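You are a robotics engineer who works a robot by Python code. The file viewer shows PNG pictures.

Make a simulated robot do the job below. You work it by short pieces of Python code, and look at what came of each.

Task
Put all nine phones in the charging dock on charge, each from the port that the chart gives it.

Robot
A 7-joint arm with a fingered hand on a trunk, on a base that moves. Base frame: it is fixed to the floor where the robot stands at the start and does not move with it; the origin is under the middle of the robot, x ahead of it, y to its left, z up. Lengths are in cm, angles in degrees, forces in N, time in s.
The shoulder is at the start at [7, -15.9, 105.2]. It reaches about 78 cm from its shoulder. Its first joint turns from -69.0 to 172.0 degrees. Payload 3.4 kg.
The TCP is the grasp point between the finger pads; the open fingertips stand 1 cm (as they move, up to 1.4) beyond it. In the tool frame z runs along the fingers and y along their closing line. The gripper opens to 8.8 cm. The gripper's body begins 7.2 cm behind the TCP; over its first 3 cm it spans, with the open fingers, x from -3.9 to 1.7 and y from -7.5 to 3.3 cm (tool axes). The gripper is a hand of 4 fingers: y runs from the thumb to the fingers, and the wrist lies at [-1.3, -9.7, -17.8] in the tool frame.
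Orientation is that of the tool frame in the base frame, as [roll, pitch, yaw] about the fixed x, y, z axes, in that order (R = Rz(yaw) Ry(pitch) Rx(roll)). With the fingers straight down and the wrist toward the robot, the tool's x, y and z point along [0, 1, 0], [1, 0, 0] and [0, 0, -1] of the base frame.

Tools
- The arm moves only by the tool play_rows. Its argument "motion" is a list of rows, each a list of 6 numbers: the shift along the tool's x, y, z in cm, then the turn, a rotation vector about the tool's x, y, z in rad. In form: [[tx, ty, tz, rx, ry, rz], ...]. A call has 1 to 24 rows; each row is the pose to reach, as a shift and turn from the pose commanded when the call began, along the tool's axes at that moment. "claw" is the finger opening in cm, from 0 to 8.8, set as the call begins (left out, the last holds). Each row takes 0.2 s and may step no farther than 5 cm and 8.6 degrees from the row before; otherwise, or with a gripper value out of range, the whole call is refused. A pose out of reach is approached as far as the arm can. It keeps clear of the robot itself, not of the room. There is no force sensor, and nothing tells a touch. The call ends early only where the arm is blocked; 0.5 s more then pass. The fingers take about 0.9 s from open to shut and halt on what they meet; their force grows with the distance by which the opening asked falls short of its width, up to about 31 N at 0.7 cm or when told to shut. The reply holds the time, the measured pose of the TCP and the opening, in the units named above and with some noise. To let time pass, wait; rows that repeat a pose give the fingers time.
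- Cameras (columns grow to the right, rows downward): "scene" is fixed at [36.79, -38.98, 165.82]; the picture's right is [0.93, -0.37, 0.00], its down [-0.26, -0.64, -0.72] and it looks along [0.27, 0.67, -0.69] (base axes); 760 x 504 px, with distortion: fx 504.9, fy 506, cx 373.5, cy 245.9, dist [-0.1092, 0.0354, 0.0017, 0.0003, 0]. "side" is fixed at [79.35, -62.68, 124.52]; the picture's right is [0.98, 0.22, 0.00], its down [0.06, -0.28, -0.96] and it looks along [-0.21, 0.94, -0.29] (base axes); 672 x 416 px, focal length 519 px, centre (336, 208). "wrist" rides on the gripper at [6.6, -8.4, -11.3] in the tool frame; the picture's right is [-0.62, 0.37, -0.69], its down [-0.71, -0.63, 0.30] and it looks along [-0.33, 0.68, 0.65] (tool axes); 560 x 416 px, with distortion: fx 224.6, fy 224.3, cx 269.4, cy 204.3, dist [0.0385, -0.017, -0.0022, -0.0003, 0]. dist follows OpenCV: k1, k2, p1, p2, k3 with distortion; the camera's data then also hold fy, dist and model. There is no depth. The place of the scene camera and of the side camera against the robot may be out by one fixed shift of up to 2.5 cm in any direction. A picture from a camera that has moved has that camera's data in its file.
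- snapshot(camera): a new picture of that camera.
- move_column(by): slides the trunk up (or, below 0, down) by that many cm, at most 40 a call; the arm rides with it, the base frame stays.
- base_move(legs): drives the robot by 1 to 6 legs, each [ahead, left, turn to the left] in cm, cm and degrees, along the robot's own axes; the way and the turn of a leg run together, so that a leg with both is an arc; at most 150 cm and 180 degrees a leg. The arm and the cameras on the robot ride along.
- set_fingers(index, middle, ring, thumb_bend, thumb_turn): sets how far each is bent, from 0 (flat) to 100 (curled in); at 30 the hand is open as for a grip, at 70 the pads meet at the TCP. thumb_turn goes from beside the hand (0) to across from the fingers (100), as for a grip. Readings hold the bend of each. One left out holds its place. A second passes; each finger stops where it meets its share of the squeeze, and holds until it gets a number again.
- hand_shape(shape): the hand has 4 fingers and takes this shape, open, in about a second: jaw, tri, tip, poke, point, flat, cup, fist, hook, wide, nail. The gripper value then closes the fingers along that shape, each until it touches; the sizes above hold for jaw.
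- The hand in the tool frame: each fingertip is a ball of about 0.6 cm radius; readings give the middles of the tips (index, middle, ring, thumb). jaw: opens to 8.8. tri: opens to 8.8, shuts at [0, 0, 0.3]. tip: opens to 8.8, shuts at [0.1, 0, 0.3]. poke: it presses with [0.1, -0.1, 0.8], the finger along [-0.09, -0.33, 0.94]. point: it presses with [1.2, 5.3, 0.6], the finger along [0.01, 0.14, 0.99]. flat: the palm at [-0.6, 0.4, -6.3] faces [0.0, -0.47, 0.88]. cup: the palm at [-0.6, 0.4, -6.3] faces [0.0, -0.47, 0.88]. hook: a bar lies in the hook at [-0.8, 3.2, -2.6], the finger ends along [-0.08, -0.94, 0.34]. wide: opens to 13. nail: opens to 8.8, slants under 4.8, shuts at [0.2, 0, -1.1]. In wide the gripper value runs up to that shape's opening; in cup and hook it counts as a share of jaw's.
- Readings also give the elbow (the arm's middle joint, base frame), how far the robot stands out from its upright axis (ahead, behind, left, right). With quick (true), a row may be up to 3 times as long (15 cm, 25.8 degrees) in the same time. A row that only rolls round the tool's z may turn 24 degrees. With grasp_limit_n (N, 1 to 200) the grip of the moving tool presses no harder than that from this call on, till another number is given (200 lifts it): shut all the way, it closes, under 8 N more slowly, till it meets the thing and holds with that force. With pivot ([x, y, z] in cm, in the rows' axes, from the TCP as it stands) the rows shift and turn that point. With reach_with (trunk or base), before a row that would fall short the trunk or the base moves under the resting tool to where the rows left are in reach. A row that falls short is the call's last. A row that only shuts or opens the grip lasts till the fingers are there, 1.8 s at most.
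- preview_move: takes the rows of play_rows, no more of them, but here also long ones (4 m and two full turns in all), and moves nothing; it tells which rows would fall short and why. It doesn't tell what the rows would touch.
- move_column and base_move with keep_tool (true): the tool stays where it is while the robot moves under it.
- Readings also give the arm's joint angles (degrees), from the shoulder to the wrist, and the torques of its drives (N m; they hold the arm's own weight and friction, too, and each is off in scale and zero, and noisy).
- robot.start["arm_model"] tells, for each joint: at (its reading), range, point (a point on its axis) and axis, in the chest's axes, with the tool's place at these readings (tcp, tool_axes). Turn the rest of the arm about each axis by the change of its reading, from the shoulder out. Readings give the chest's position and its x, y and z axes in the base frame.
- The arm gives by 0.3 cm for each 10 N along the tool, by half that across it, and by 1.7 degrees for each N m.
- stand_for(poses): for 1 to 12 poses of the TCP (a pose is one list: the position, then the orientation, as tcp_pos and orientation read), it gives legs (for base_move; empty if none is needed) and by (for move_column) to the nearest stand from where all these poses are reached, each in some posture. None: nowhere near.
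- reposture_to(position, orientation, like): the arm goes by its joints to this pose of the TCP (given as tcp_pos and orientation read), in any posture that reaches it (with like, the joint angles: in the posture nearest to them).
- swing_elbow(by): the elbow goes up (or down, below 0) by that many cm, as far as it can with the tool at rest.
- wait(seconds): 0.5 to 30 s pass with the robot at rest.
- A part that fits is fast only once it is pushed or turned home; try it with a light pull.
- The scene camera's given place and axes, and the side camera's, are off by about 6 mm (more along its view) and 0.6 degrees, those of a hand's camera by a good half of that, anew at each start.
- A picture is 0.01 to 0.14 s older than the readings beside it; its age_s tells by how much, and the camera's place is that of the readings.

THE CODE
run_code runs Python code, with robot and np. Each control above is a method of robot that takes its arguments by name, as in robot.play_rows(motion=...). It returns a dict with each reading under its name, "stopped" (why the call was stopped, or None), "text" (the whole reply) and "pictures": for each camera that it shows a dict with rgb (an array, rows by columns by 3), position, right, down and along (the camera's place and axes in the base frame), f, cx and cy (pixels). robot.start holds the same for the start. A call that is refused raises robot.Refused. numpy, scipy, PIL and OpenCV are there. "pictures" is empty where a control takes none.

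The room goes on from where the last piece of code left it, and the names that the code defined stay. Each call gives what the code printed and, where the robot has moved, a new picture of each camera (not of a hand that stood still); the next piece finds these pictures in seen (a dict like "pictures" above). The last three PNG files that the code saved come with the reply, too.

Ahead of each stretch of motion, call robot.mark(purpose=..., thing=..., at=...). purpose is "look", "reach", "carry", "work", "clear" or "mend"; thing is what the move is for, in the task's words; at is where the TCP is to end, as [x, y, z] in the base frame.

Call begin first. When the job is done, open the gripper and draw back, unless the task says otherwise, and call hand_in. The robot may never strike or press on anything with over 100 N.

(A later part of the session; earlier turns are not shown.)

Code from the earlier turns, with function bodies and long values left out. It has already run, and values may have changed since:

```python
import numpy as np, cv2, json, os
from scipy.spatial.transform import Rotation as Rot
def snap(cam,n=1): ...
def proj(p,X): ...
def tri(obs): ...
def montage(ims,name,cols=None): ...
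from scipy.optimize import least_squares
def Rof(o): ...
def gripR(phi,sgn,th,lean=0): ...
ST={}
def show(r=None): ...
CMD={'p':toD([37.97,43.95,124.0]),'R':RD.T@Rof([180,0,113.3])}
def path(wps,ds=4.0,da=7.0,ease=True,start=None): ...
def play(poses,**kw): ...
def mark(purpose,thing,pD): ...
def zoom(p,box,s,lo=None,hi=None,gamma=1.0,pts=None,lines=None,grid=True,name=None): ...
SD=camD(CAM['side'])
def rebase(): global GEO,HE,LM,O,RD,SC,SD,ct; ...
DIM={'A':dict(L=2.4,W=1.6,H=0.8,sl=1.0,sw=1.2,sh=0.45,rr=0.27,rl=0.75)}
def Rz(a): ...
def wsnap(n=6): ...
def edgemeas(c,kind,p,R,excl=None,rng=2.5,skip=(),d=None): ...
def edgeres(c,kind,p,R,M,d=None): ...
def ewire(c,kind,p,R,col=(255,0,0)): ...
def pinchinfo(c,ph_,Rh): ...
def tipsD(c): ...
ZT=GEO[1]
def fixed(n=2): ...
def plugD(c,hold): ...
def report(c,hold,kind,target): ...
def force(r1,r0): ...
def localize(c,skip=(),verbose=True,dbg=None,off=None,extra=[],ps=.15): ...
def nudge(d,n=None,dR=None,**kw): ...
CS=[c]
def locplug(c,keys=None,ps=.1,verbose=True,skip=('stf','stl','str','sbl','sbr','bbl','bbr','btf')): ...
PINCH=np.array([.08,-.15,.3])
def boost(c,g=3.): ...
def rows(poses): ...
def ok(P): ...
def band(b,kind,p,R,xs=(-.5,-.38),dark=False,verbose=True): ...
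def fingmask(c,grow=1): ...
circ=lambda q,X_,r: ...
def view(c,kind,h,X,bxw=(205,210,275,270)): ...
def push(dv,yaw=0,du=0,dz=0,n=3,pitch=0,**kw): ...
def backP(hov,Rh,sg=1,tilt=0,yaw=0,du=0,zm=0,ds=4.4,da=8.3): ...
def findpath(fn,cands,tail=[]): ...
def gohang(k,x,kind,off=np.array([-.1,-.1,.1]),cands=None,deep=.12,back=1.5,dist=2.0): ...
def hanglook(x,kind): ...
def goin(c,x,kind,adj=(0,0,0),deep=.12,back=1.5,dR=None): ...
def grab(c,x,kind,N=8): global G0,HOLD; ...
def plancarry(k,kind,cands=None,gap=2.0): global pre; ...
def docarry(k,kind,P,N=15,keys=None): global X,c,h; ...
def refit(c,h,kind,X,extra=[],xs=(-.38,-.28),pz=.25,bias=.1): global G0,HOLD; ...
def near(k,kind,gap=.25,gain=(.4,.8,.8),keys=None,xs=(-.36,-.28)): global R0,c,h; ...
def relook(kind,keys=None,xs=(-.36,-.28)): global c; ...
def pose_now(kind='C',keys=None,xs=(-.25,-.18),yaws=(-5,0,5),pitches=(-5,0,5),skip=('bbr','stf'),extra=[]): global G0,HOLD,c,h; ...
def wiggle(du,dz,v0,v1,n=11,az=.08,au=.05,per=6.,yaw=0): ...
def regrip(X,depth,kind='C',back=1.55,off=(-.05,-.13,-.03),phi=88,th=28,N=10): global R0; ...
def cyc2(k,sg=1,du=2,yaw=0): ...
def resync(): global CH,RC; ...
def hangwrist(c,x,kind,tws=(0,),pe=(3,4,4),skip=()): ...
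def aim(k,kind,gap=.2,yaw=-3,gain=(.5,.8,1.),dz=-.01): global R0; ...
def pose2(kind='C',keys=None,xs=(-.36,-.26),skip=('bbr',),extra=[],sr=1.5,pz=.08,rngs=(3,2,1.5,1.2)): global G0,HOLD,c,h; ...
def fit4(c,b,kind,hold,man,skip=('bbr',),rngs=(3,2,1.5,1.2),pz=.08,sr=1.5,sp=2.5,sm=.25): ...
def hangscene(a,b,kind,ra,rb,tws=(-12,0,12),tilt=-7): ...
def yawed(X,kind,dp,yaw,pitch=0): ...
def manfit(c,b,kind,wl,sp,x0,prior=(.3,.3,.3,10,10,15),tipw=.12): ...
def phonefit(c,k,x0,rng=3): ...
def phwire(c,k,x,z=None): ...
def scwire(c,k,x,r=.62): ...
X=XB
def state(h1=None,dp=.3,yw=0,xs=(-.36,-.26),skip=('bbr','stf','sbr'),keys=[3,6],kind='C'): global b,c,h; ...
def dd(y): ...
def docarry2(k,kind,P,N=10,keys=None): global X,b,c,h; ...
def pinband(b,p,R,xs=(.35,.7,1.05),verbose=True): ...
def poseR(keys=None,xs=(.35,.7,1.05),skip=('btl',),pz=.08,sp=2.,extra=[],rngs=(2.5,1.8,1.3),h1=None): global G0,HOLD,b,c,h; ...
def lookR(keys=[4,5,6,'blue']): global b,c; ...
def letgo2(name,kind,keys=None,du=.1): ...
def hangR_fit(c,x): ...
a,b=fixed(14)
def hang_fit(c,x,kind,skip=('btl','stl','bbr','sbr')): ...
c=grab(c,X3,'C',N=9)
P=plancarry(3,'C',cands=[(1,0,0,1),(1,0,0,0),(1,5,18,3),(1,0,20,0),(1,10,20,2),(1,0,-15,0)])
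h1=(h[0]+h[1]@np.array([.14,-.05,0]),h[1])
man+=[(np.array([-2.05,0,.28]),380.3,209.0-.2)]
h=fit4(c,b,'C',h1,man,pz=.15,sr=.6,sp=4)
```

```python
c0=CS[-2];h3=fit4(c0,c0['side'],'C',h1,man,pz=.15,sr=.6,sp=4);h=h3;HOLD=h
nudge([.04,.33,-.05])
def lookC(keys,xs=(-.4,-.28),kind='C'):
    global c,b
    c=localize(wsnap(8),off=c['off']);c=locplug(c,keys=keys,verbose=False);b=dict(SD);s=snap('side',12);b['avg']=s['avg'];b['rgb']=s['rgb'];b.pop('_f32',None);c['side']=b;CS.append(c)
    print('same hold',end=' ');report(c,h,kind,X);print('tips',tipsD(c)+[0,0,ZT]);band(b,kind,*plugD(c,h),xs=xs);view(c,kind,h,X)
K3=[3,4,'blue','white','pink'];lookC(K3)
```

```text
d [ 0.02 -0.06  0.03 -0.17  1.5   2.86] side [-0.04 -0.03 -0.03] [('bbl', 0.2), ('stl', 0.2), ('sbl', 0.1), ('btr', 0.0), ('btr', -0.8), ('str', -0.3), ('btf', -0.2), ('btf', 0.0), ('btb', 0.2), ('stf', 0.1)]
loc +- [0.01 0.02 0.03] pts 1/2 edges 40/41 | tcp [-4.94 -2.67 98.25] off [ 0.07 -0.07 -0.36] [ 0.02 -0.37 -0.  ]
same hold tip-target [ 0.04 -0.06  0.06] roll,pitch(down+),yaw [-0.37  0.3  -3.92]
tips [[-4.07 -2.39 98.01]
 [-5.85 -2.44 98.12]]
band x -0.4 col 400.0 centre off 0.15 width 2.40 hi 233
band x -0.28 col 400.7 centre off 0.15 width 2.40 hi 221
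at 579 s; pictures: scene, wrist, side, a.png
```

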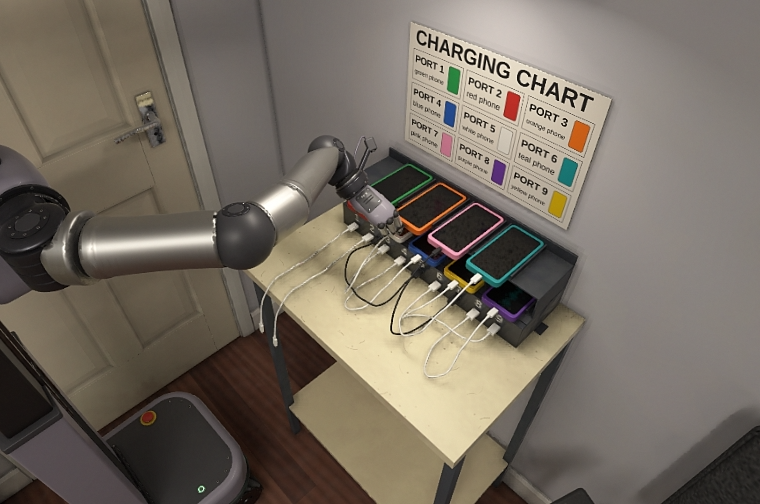

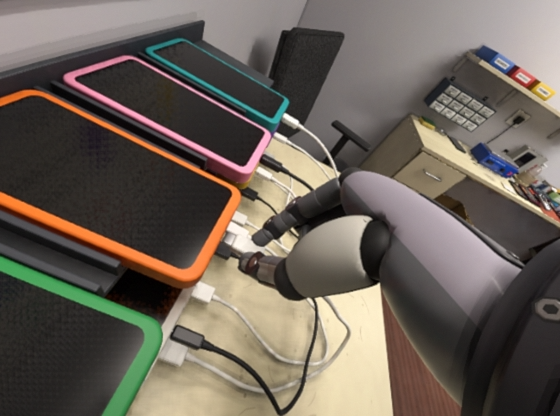

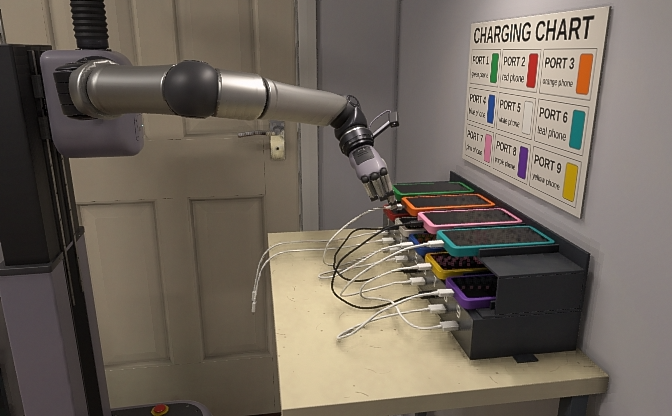

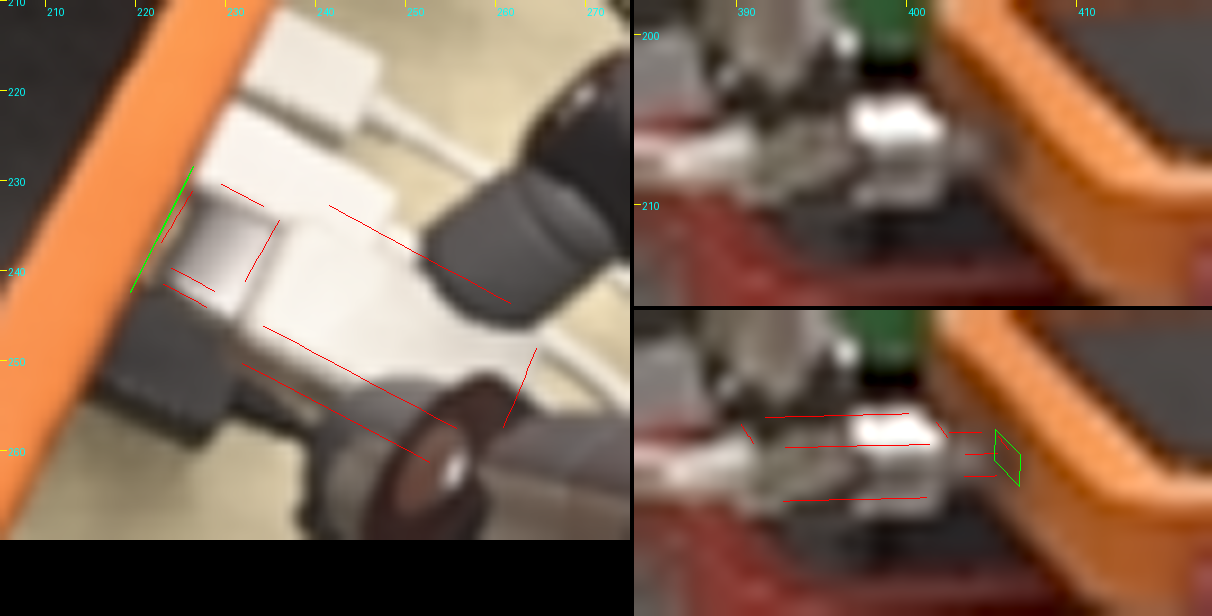

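```python
R0=dict(ST)
def pushseq(steps,**kw):
    """steps: list of cumulative (dv,du,dz,yaw) from the present command, one row each"""
    p0,R_=CMD['p'].copy(),CMD['R'].copy();piv=p0+R_@PINCH
    play([(piv+Rz(yw)@(p0-piv)+[du,dv,dz],Rz(yw)@R_) for dv,du,dz,yw in steps],**kw)
    print('F',force(ST,R0),'adv',ST['p']-R0['p'],'open',ST['opening'],'tips',ST['fingertips'][0],ST['fingertips'][3])
pushseq([(.18,-.01,-.03,0),(.36,-.02,-.03,0),(.55,-.07,-.04,-.5),(.75,-.16,-.05,-1)]);lookC(K3)
```

```text
F [-0.14  5.16 -1.82] adv [-0.05  0.5   0.12] open 0.7 tips [0.21, 1.06, 0.36] [-0.09, -0.96, 0.19]
loc +- [0.01 0.03 0.03] pts 0/2 edges 36/39 | tcp [-4.91 -2.3  98.41] off [ 0.26 -0.44 -0.15] [-0.26 -0.25  0.69]
same hold tip-target [0.04 0.33 0.23] roll,pitch(down+),yaw [ 0.07  0.09 -4.25]
tips [[-3.86 -2.09 98.2 ]
 [-5.91 -2.15 98.21]]
band x -0.4 col 402.1 centre off 0.85 width 2.60 hi 239
band x -0.28 col 402.8 centre off 0.95 width 2.40 hi 235
at 580 s; pictures: scene, wrist, side, a.png
```

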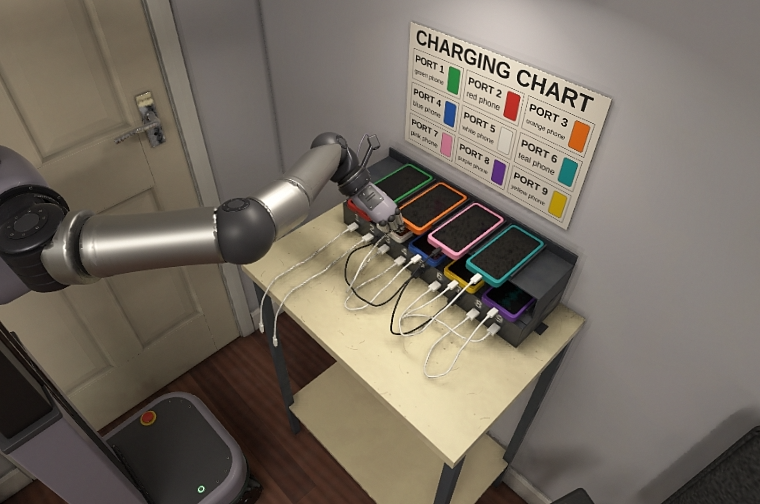

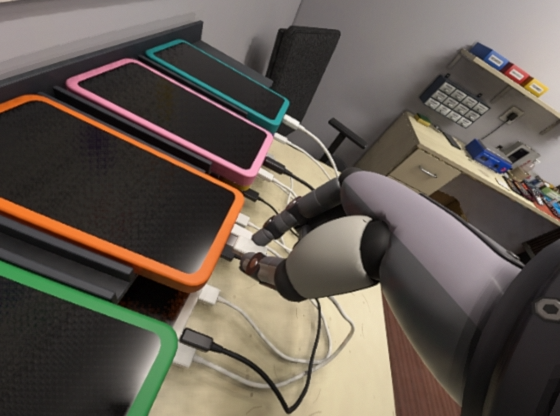

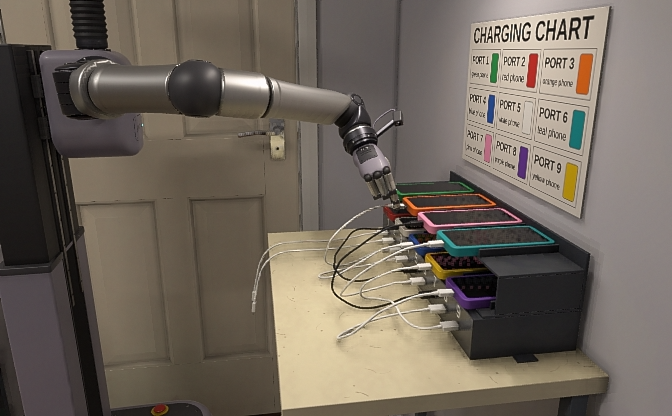

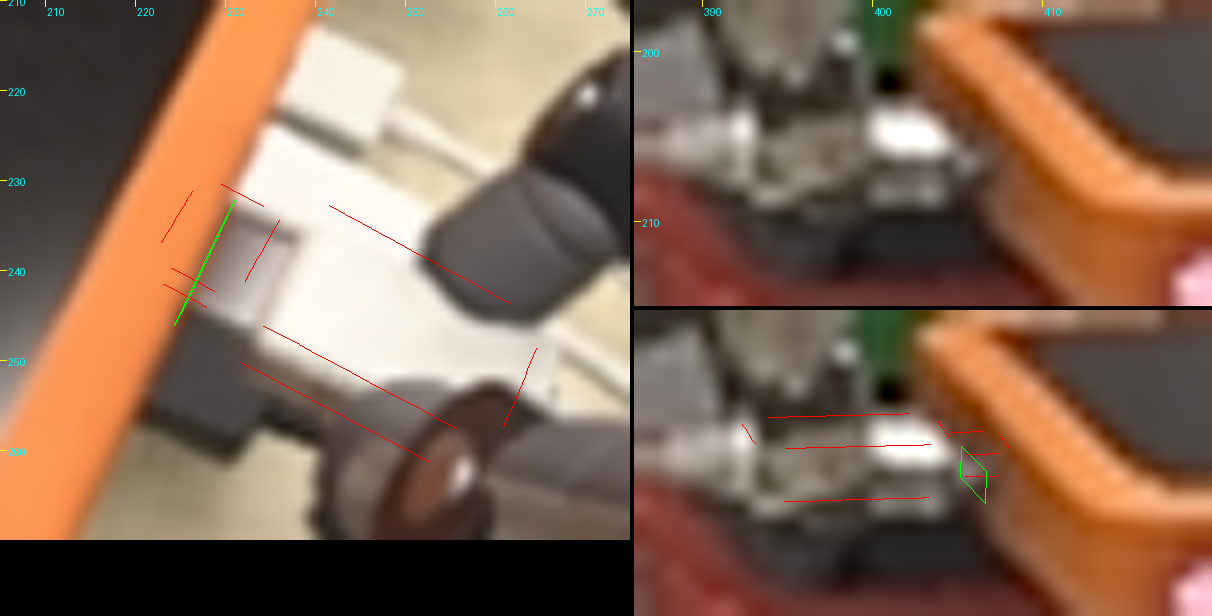

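```python
xo=phonefit(c,'orange',[0,.08,0])
pc=np.array([-1.5,0,0]);mid=h[0]+h[1]@pc;Rn=h[1]@Rof([0,4,3]);h1=(mid-Rn@(pc+[.17,0,.05]),Rn)
man=[(p_,col,row-.2) for p_,col,row in band(b,'C',*plugD(c,h1),xs=(-.4,-.28))]+[(np.array([-2.05,0,.28]),392.4,204.5-.2)]
h=fit4(c,b,'C',h1,man,skip=('bbr','stf','btr','sbr'),pz=.12,sr=1,sp=4,rngs=(2,1.5,1.2));report(c,h,'C',X);print(pinchinfo(c,*h));view(c,'C',h,X)
```

```text
orange shift u,v,yaw [0.01 0.02 0.47] +- [0.01 0.01 0.21] 17 [[-1.8, 0.7], [-0.9, 0.7], [0.0, 0.7], [0.9, 0.7], [1.8, 0.7], [2.5, 0.7], [-3.4, 1.6], [-3.4, 2.2], [-3.4, 2.9], [-3.4, 3.8], [-3.4, 6.0], [3.4, 1.6], [3.4, 2.2], [3.4, 2.9], [3.4, 3.8], [3.4, 6.0], [3.4, 9.0]]
band x -0.4 col 401.2 centre off 0.20 width 2.50 hi 225
band x -0.28 col 401.8 centre off 0.30 width 2.50 hi 239
d [-0.09 -0.02 -0.   -0.08 -0.28  0.09] side [-0.   -0.1   0.16] [('btl', -0.5), ('btl', 0.2), ('bbl', 0.4), ('stl', 0.1), ('str', -1.2), ('btf', 0.1), ('btf', 0.2), ('btb', -0.7)]
tip-target [-0.07  0.07  0.06] roll,pitch(down+),yaw [-0.    3.81 -1.15]
[[-1.37 -0.98  0.21]
 [-1.48  1.07  0.21]]
at 580 s; pictures: a.png
```

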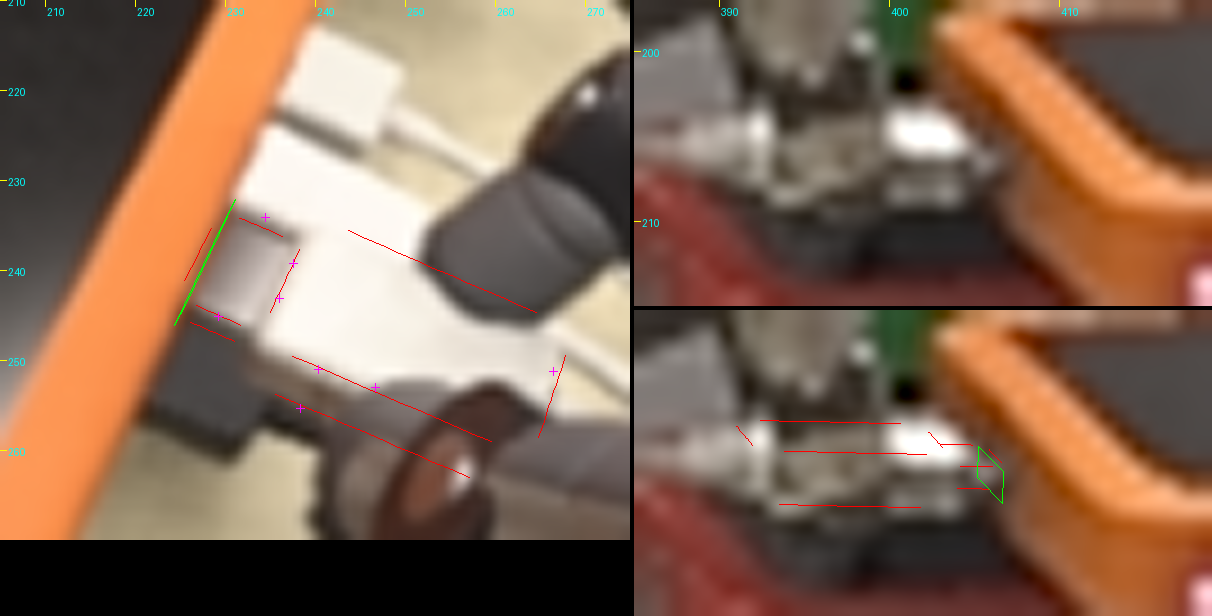

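```python
LM['orange']=LM['orange']+[0,.12,0];X=LM['orange']
push(.42,du=-.25,dz=-.2,yaw=-2.5,n=3,claw=0,grasp_limit_n=13);lookC(K3)
```

```text
F [ 0.42  0.2  -1.34] adv [-0.39  1.24 -0.37] open 0.0 tips [0.13, 0.41, 0.39] [-0.28, -0.51, 0.25]
loc +- [0.02 0.03 0.03] pts 0/2 edges 32/36 | tcp [-5.11 -1.52 98.04] off [ 0.32 -0.09 -0.32] [-0.67  0.09  0.29]
same hold tip-target [-0.13  0.7  -0.38] roll,pitch(down+),yaw [ 0.12  4.46 -4.05]
tips [[-4.68 -1.32 97.72]
 [-5.66 -1.57 97.67]]
band x -0.4 col 404.5 centre off 2.65 width 2.20 hi 194
band x -0.28 col 405.2 centre off 2.70 width 2.30 hi 180
at 582 s; pictures: scene, wrist, side, a.png
```

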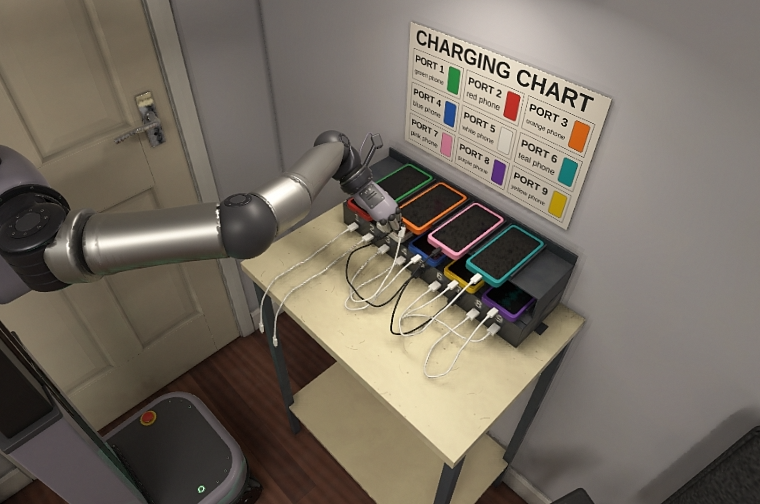

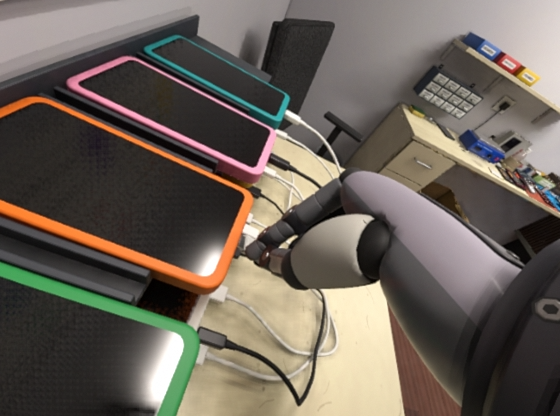

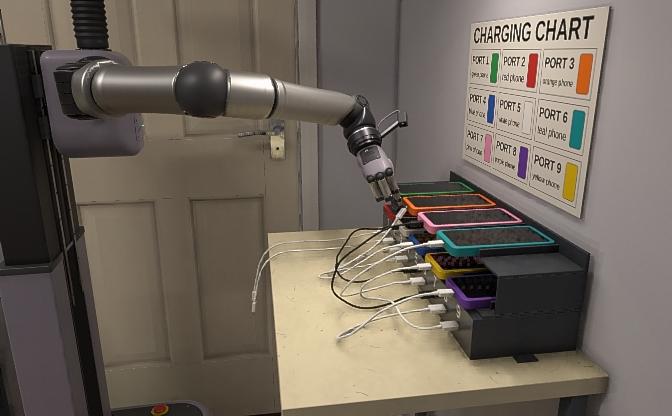

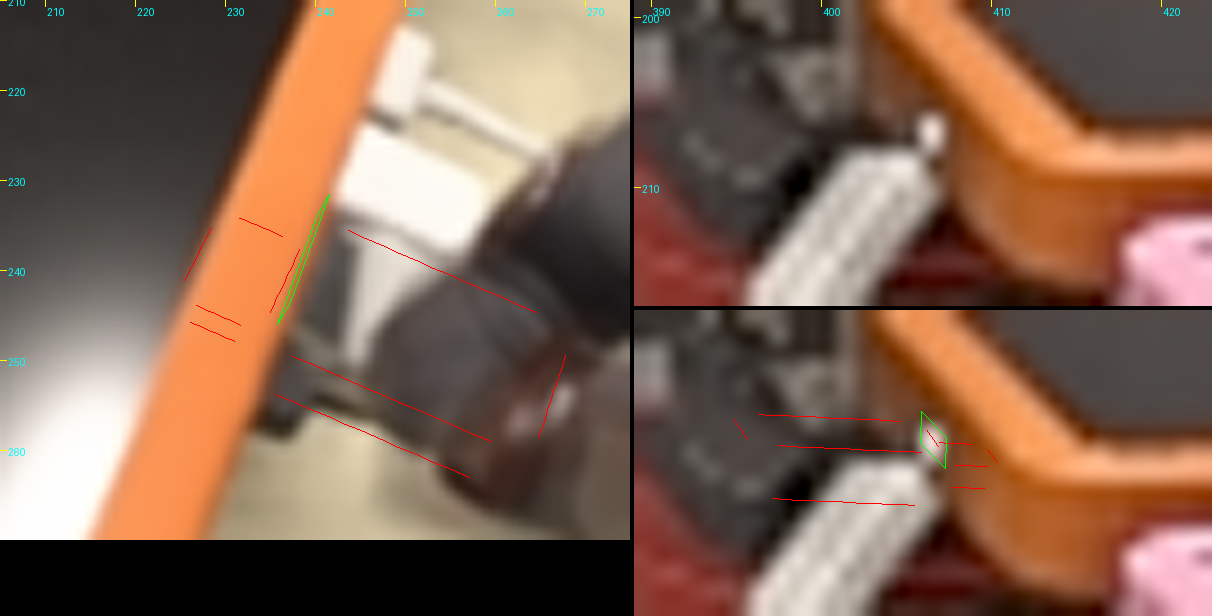

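```python
a,b=fixed(12);c_=wsnap(6)
uv=proj(b,X)[0];ua=proj(a,X)[0]
montage([zoom(b,(uv[0]-30,uv[1]-14,uv[0]+14,uv[1]+30),14,gamma=.8),zoom(a,(ua[0]-22,ua[1]-14,ua[0]+22,ua[1]+30),14,gamma=.8),zoom(c_,(215,205,295,285),8)],'a.png',2)
```

```text
at 582 s; pictures: a.png
```

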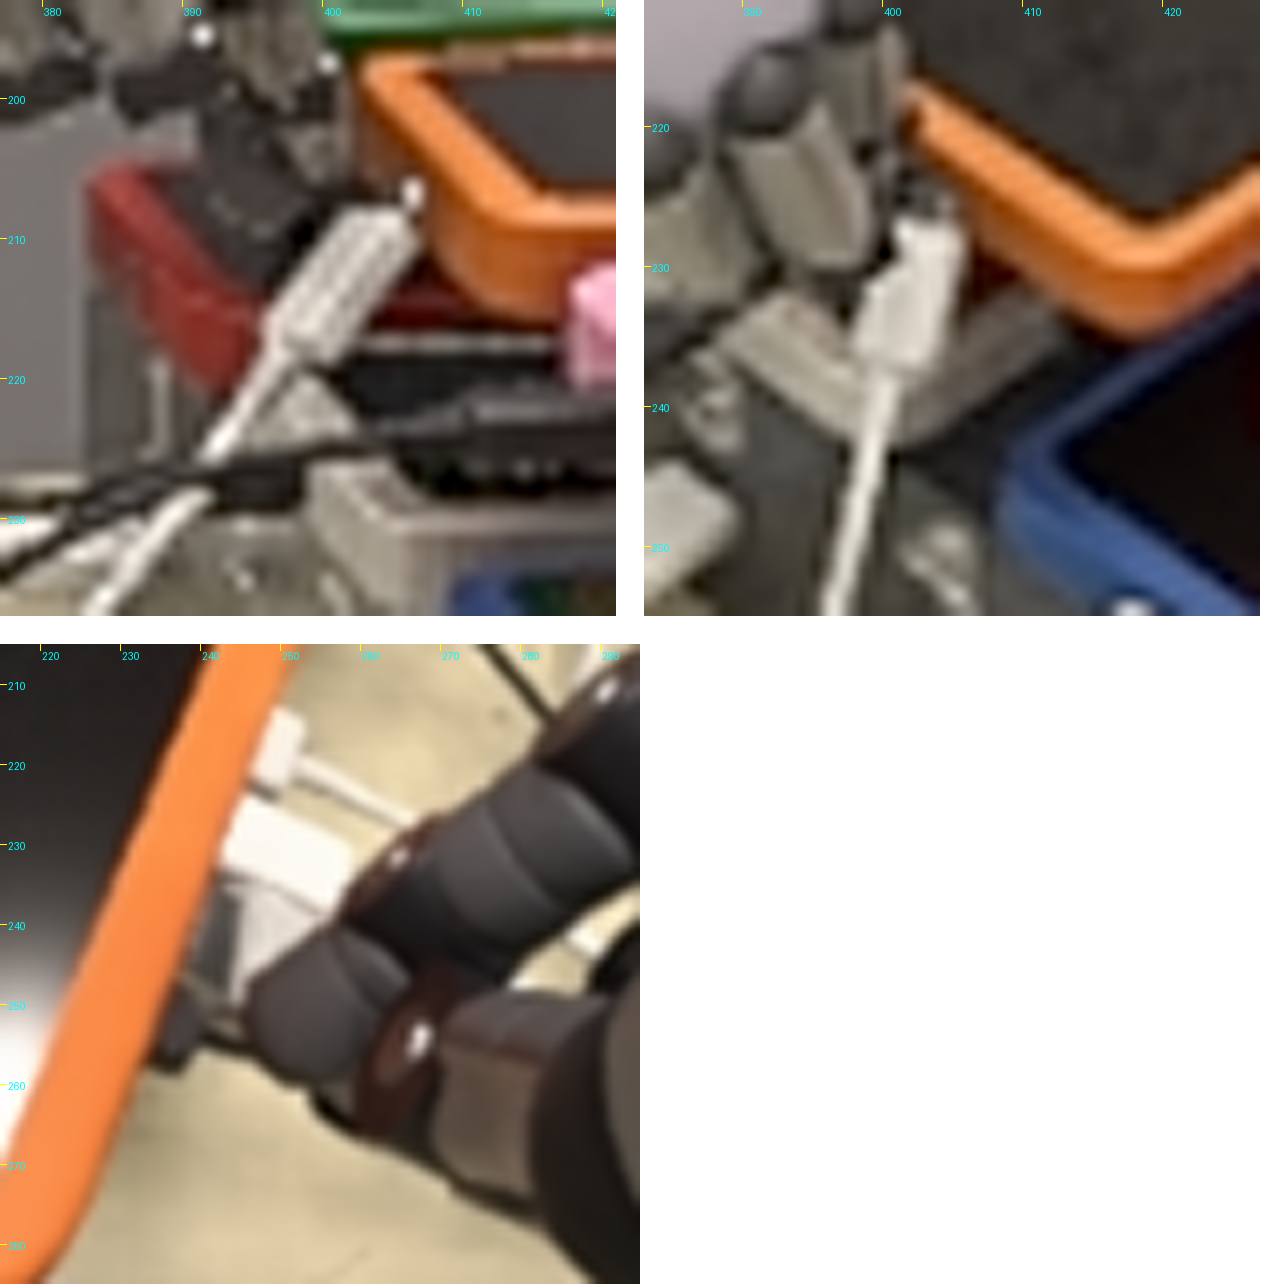

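```python
pf,r1=tri([(a,(403.6,228.6)),(b,(404.6,208.9))]);pr,r2=tri([(a,(400.2,237.2)),(b,(397.7,217.3))]);print(pf,pr,r1,r2,np.linalg.norm(pf-pr))
d=pf-pr;print('pitch',np.degrees(np.arctan2(d[2],np.hypot(d[0],d[1]))),'yaw',np.degrees(np.arctan2(-d[0],d[1])))
def hooked(yaw,pitch,roll=0,du=0,dv=0.1,dz=0):
    R=Rz(90)@Rof([roll,pitch,yaw]);return X+[du,dv,dz]-R[:,0]*DIM['C']['sl'],R
Hw=hooked(10,-52)
montage([zoom(b,(uv[0]-18,uv[1]-8,uv[0]+8,uv[1]+18),22,gamma=.8,lines=ewire(b,'C',*Hw)),zoom(a,(ua[0]-14,ua[1]-8,ua[0]+12,ua[1]+18),22,gamma=.8,lines=ewire(a,'C',*Hw)),zoom(c,(225,220,275,270),11,lines=ewire(c,'C',*Hw))],'a.png',2)
```

```text
[-4.43 -0.53 97.43] [-4.12 -1.81 96.04] [array([ 0.3, -0.4]), array([-0.4,  0.3])] [array([ 0.1, -0.1]), array([-0.2,  0.1])] 1.915795065387984
pitch 46.51343344149091 yaw 13.64974240502096
at 582 s; pictures: a.png
```

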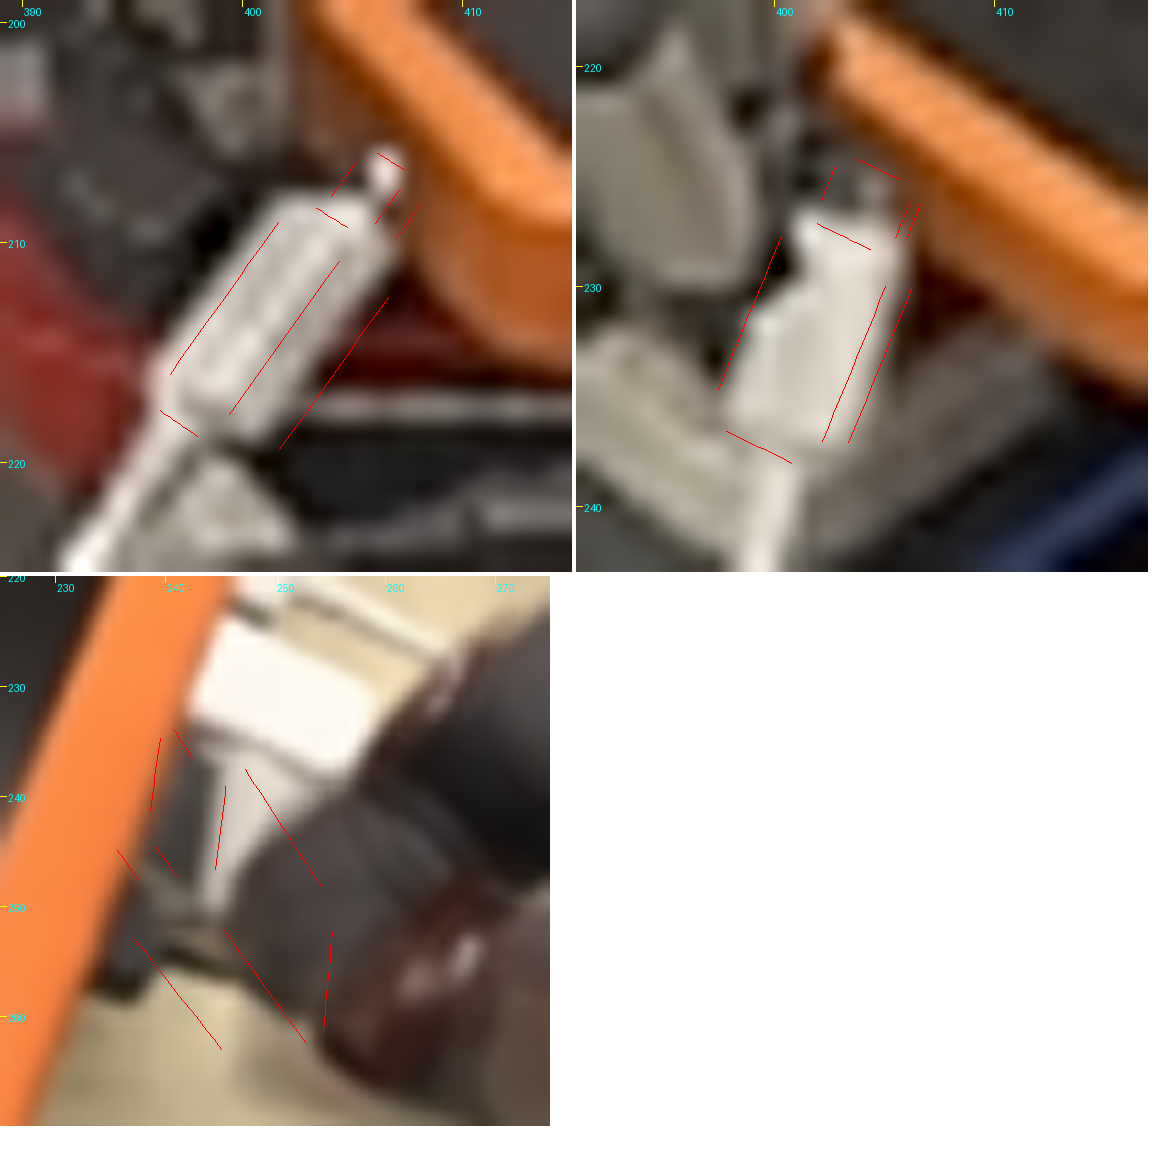

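```python
x0=np.array([0,-.05,.05,0,-48,14.])
def hk(x): return hooked(x[5],x[4],x[3],*x[:3])
aa=boost(a,1.3);bb=boost(b,1.3);x=x0.copy()
for rg in(1.3,1.,.8):
    Mb=edgemeas(bb,'C',*hk(x),None,rg,('stf','stl','str','sbl','sbr','btf'));Ma=edgemeas(aa,'C',*hk(x),None,rg,('stf','stl','str','sbl','sbr','btl','bbl'));Mw=[m for m in edgemeas(c,'C',*hk(x),None,2*rg,()) if m[0]=='btf']
    f=lambda x:np.r_[edgeres(bb,'C',*hk(x),Mb),edgeres(aa,'C',*hk(x),Ma),edgeres(c,'C',*hk(x),Mw),(x-x0)/[.1,.1,.08,8,4,5]]
    s=least_squares(f,x,loss='soft_l1');x=s.x
print(x);Hw=hk(x);xh=x
montage([zoom(b,(uv[0]-18,uv[1]-8,uv[0]+8,uv[1]+18),22,gamma=.8,lines=ewire(b,'C',*Hw)),zoom(a,(ua[0]-14,ua[1]-8,ua[0]+12,ua[1]+18),22,gamma=.8,lines=ewire(a,'C',*Hw))],'a.png',2)
Rstd=Rz(90).T@gripR(90,1,25);Rg=Hw[1]@Rstd;tg=Hw[0]-Hw[1][:,0]*1.5;g=tg-Rg@np.array([.07,-.05,.3]);nz=Hw[1][:,2]
p0,R_=CMD['p'].copy(),CMD['R'].copy();off=c['off']
P=path([(p0+nz*.9,R_),(g-off+nz*1.9,Rg)],ds=1.5,da=8);print(len(P),ok(P+[(g-off,Rg)]),g,np.degrees(Rot.from_matrix(Rg@R_.T).as_rotvec()))
```

```text
[  0.02  -0.08   0.04   1.61 -48.61  16.52]
9 OK [-4.16 -1.73 96.23] [49.34  4.52 26.89]
at 582 s; pictures: scene, wrist, side, a.png
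```

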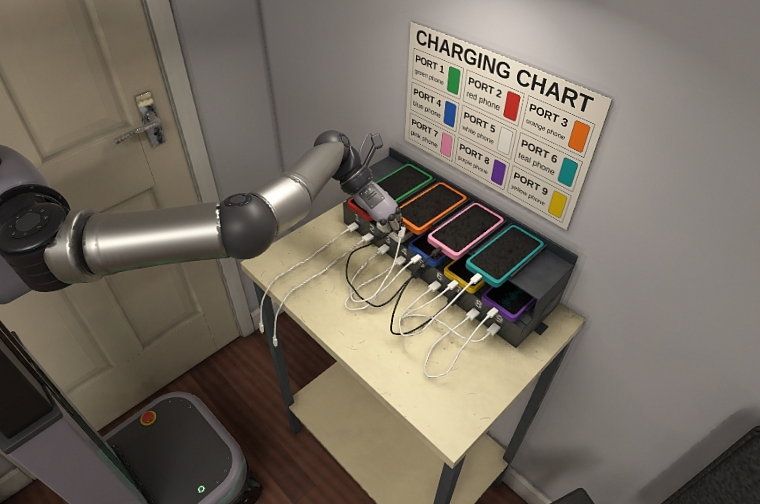

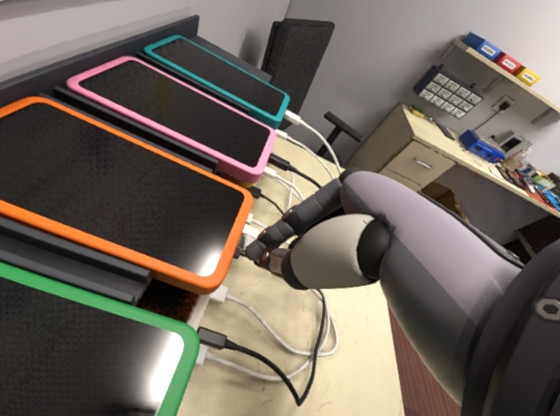

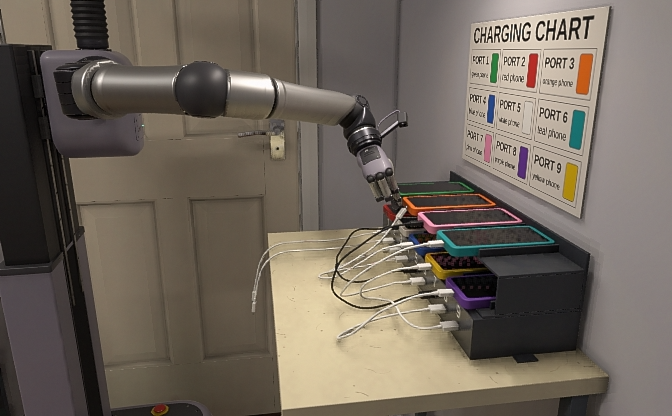

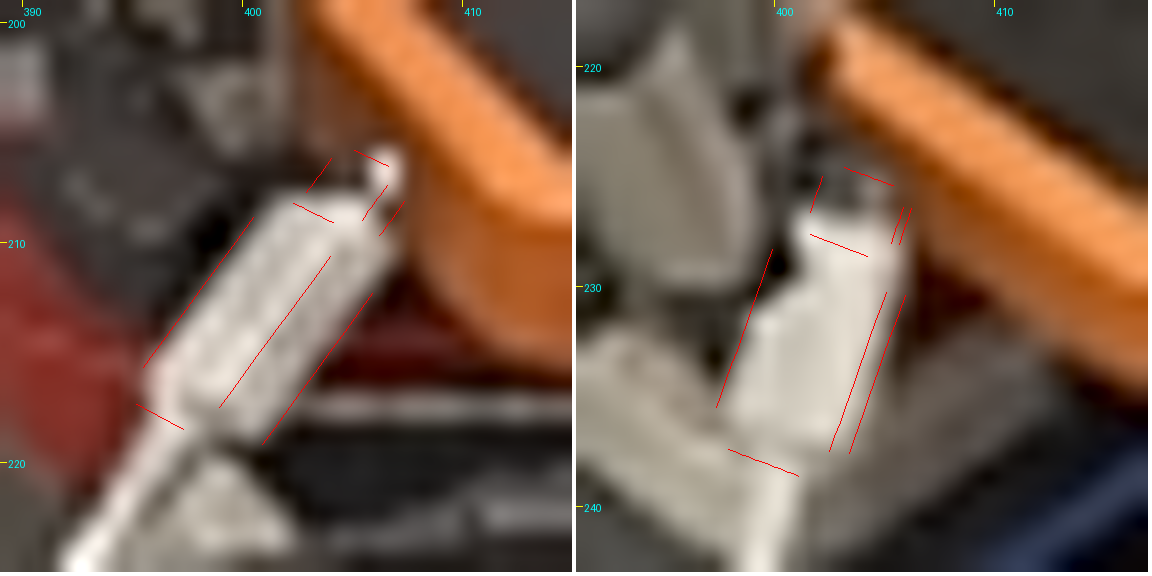

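```python
mark('mend','USB-C plug of the port 3 cable, slipped from the pinch',g)
play([(p0+nz*t,R_) for t in(.15,.45,.9)]);show()
a,b=fixed(10)
montage([zoom(b,(uv[0]-30,uv[1]-14,uv[0]+14,uv[1]+30),14,gamma=.8,lines=ewire(b,'C',*Hw)),zoom(a,(ua[0]-22,ua[1]-14,ua[0]+22,ua[1]+30),14,gamma=.8,lines=ewire(a,'C',*Hw))],'a.png',2)
```

```text
t 583.1 tcpD [-5.11 -1.9  98.73] ori [179.4, -24.5, 10.8] open 0.0 stopped None 
 q [95.2, 46.4, 74.8, 77.0, 53.8, 92.0, -36.1] tau [14.4, -0.34, 4.93, -1.27, -0.44, 0.14, -0.19] 
 tips [[0.29, -0.36, 0.08], [-0.69, -0.28, -4.44], [-2.07, -0.43, -5.1], [-0.64, 0.25, 0.03]] bend [73.0, 97.0, 99.0, 70.0, 100.0] elbow [ -3.92 -34.38 119.41] chest [-0.96, 33.76, 118.1]
at 583 s; pictures: scene, wrist, side, a.png
```

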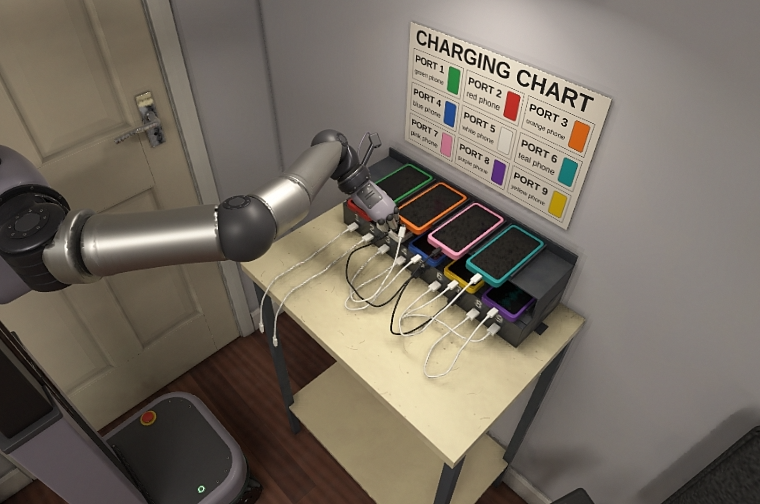

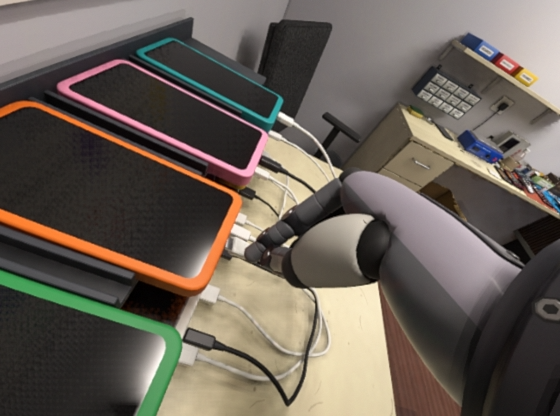

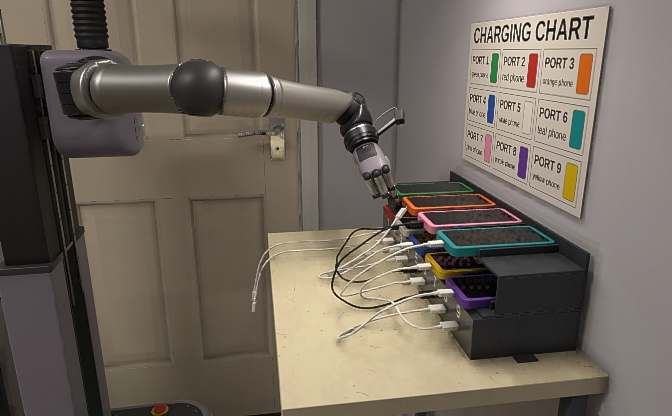

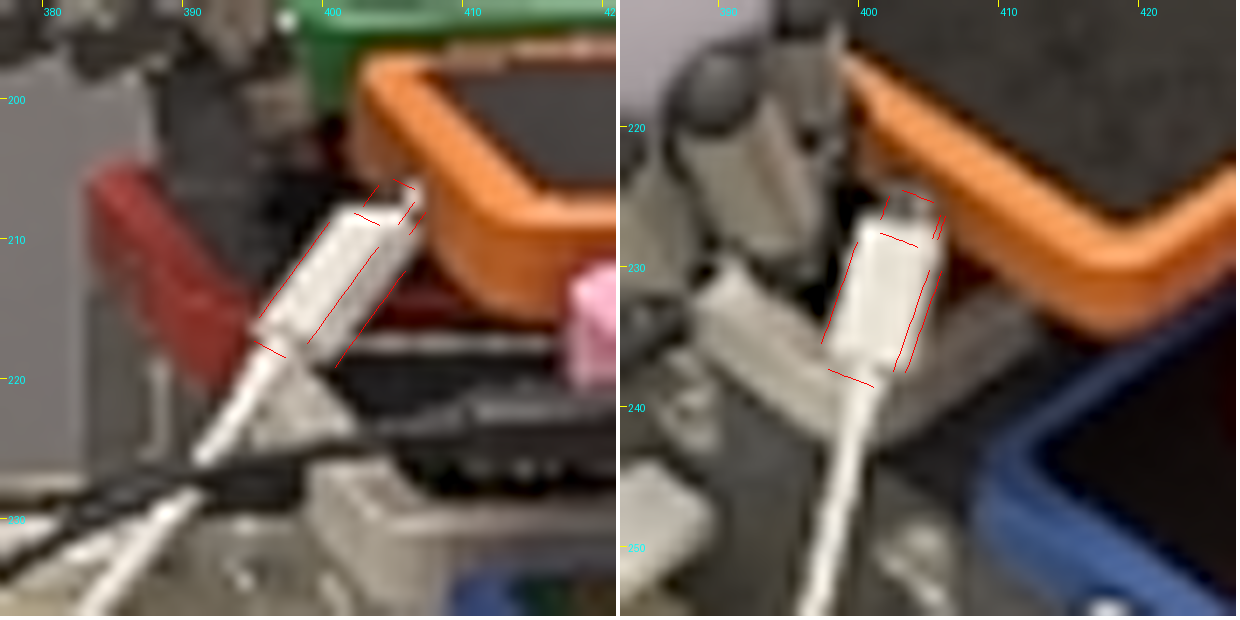

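```python
xh=xh+[0,0,0,0,2,-1];Hw=hk(xh);Rg=Hw[1]@Rstd;tg=Hw[0]-Hw[1][:,0]*1.5;g=tg-Rg@np.array([.07,-.05,.3]);nz=Hw[1][:,2];off=np.array([.1,-.05,-.3])
p0,R_=CMD['p'].copy(),CMD['R'].copy()
play(path([(p0+[0,-.7,.2],R_),(g-off+nz*2.0,Rg)],ds=1.5,da=8),claw=2.2,grasp_limit_n=12);show()
def hooklook():
    global c,a,b
    c=localize(wsnap(8),off=off);c=locplug(c,keys=K3);a,b=fixed(10);c['side']=b;tp=tipsD(c)+[0,0,ZT];c['tp']=tp;print('tips in plug',(tp-Hw[0])@Hw[1])
    uw=proj(c,Hw[0]-Hw[1][:,0])[0]
    montage([zoom(c,(uw[0]-35,uw[1]-30,uw[0]+35,uw[1]+30),9,lines=ewire(c,'C',*Hw)),zoom(b,(uv[0]-28,uv[1]-14,uv[0]+8,uv[1]+18),17,gamma=.8,lines=ewire(b,'C',*Hw)+[circ(b,t_,.6) for t_ in tp]),zoom(a,(ua[0]-22,ua[1]-10,ua[0]+14,ua[1]+22),17,gamma=.8,lines=ewire(a,'C',*Hw)+[circ(a,t_,.6) for t_ in tp]),zoom(b,(uv[0]-28,uv[1]-14,uv[0]+8,uv[1]+18),17,gamma=.8)],'a.png',2)
hooklook()
```

```text
t 585.5 tcpD [-3.87 -3.   97.79] ori [-177.2, -71.5, 35.5] open 2.18 stopped None 
 q [84.6, 74.0, 68.1, 104.3, -8.5, 53.3, 10.2] tau [8.99, 1.06, 5.14, -0.66, -0.54, 0.14, -0.15] 
 tips [[0.0, 1.73, 0.28], [-0.64, -0.29, -3.93], [-2.04, -0.6, -4.63], [0.03, -1.69, 0.2]] bend [59.0, 93.0, 96.0, 60.0, 100.0] elbow [  4.31 -45.81 115.54] chest [-0.9, 33.72, 117.56]
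loc +- [0.03 0.02 0.02] pts 1/4 edges 50/54 | tcp [-3.84 -3.15 97.67] off [-0.01 -0.02 -0.29] [ 0.01 -0.25 -0.1 ]
with plugs 30 shift [-0.   -0.01  0.04] +- [0.02 0.02 0.02] off [-0.01 -0.05 -0.27]
tips in plug [[-1.53 -1.68  1.99]
 [-1.54  1.74  2.06]]
at 585 s; pictures: scene, wrist, side, a.png
```

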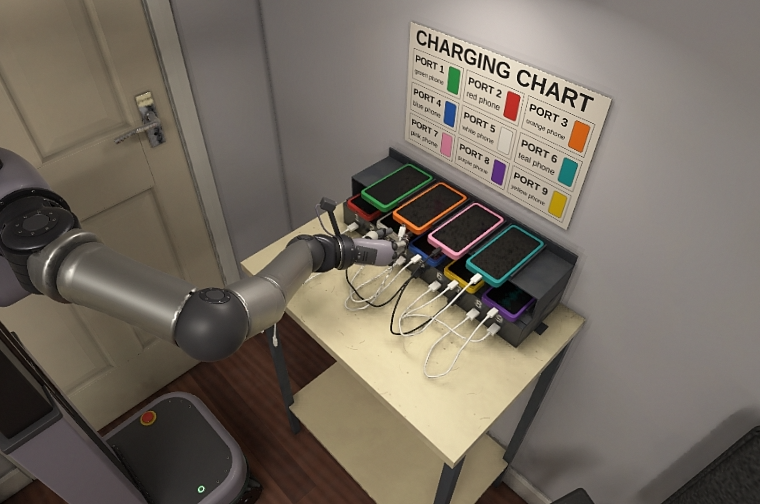

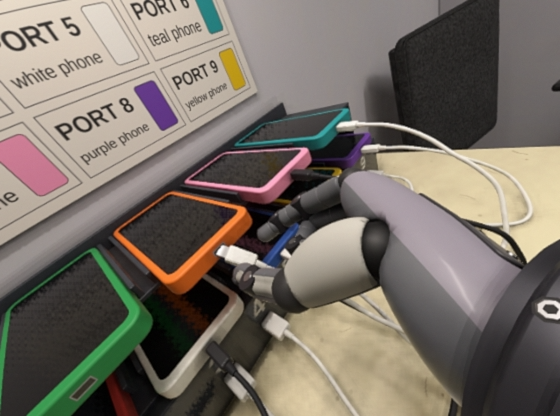

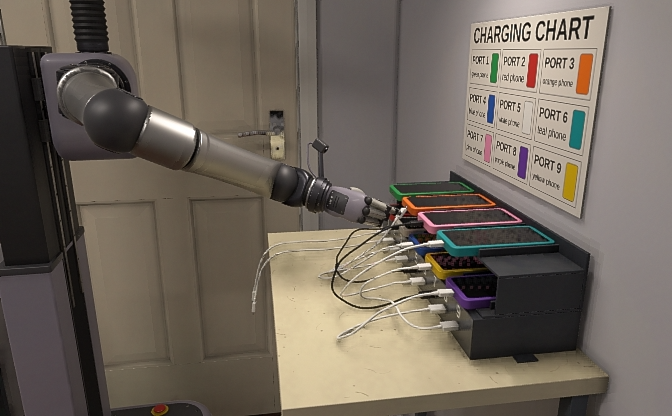

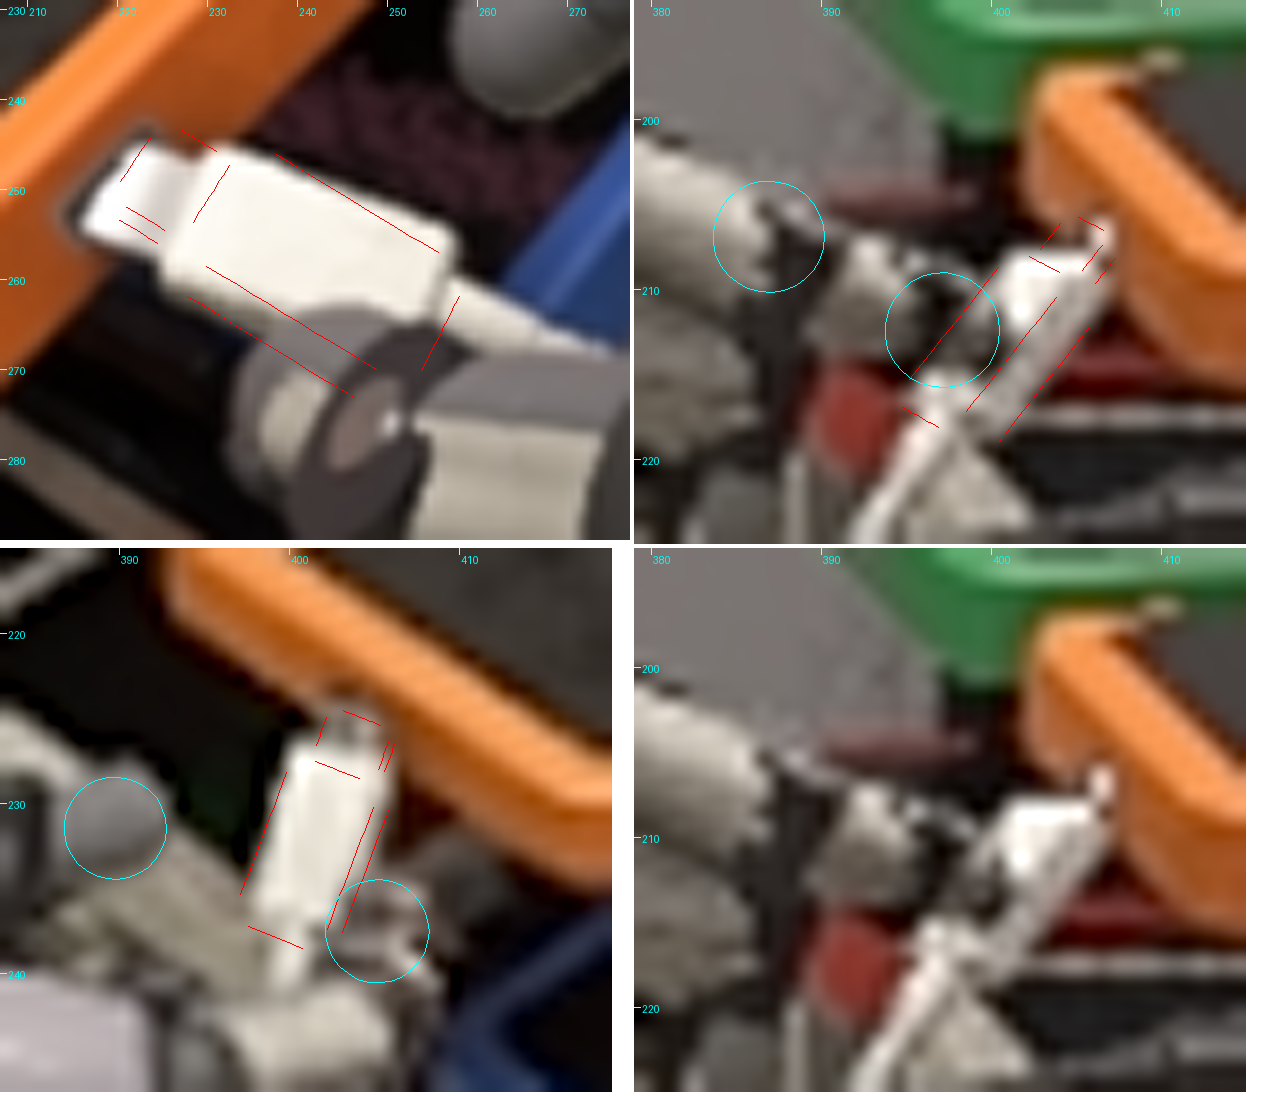

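```python
def hookfit(x0):
    global Hw
    aa=boost(a,1.3);bb=boost(b,1.3);x=np.r_[x0,0,0,0];ex=fingmask(c)
    def hw(x): p,R=hk(x[:6]);return p+x[6:],R
    for rg in(1.6,1.2,.9,.7):
        Mb=edgemeas(bb,'C',*hk(x[:6]),None,min(rg,1.),('stf','stl','str','sbl','sbr','btf','btl','btb'));Ma=edgemeas(aa,'C',*hk(x[:6]),None,min(rg,1.),('stf','stl','str','sbl','sbr','bbl','btr','bbr','btb'));Mw=edgemeas(c,'C',*hw(x),ex,2.2*rg,('stl','bbr','sbr','stf'))
        f=lambda x:np.r_[edgeres(bb,'C',*hk(x[:6]),Mb)*.6,edgeres(aa,'C',*hk(x[:6]),Ma)*.6,edgeres(c,'C',*hw(x),Mw),(x[:6]-x0)/[.1,.12,.1,5,3,8],x[6:]/.05]
        s=least_squares(f,x,loss='soft_l1');x=s.x
    print(x,[(m[0],round(float(e*m[4]),1)) for m,e in zip(Mw,edgeres(c,'C',*hw(x),Mw))]);Hw=hw(x);print('tips in plug',(c['tp']-Hw[0])@Hw[1]);uw=proj(c,Hw[0]-Hw[1][:,0])[0]
    montage([zoom(c,(uw[0]-35,uw[1]-30,uw[0]+35,uw[1]+30),9,lines=ewire(c,'C',*Hw),pts=[m[2] for m in Mw]),zoom(b,(uv[0]-28,uv[1]-14,uv[0]+8,uv[1]+18),17,gamma=.8,lines=ewire(b,'C',*hk(x[:6]))),zoom(a,(ua[0]-22,ua[1]-10,ua[0]+14,ua[1]+22),17,gamma=.8,lines=ewire(a,'C',*hk(x[:6])))],'a.png',2);return x
x=hookfit(np.array([-.08,.05,.1,0,-46.5,21.]))
```

```text
[ -0.25   0.02   0.09 -15.82 -43.77  29.35  -0.     0.01  -0.02] [('btl', -0.1), ('btl', 0.5), ('bbl', -0.0), ('bbl', -0.1), ('sbl', -0.7), ('btr', -0.2), ('btr', 0.1), ('btr', 0.1), ('str', 0.4), ('btf', 0.0), ('btf', 0.2), ('btb', -0.3)]
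tips in plug [[-2.04 -1.72  1.8 ]
 [-1.47  1.61  2.32]]
at 585 s; pictures: a.png
```

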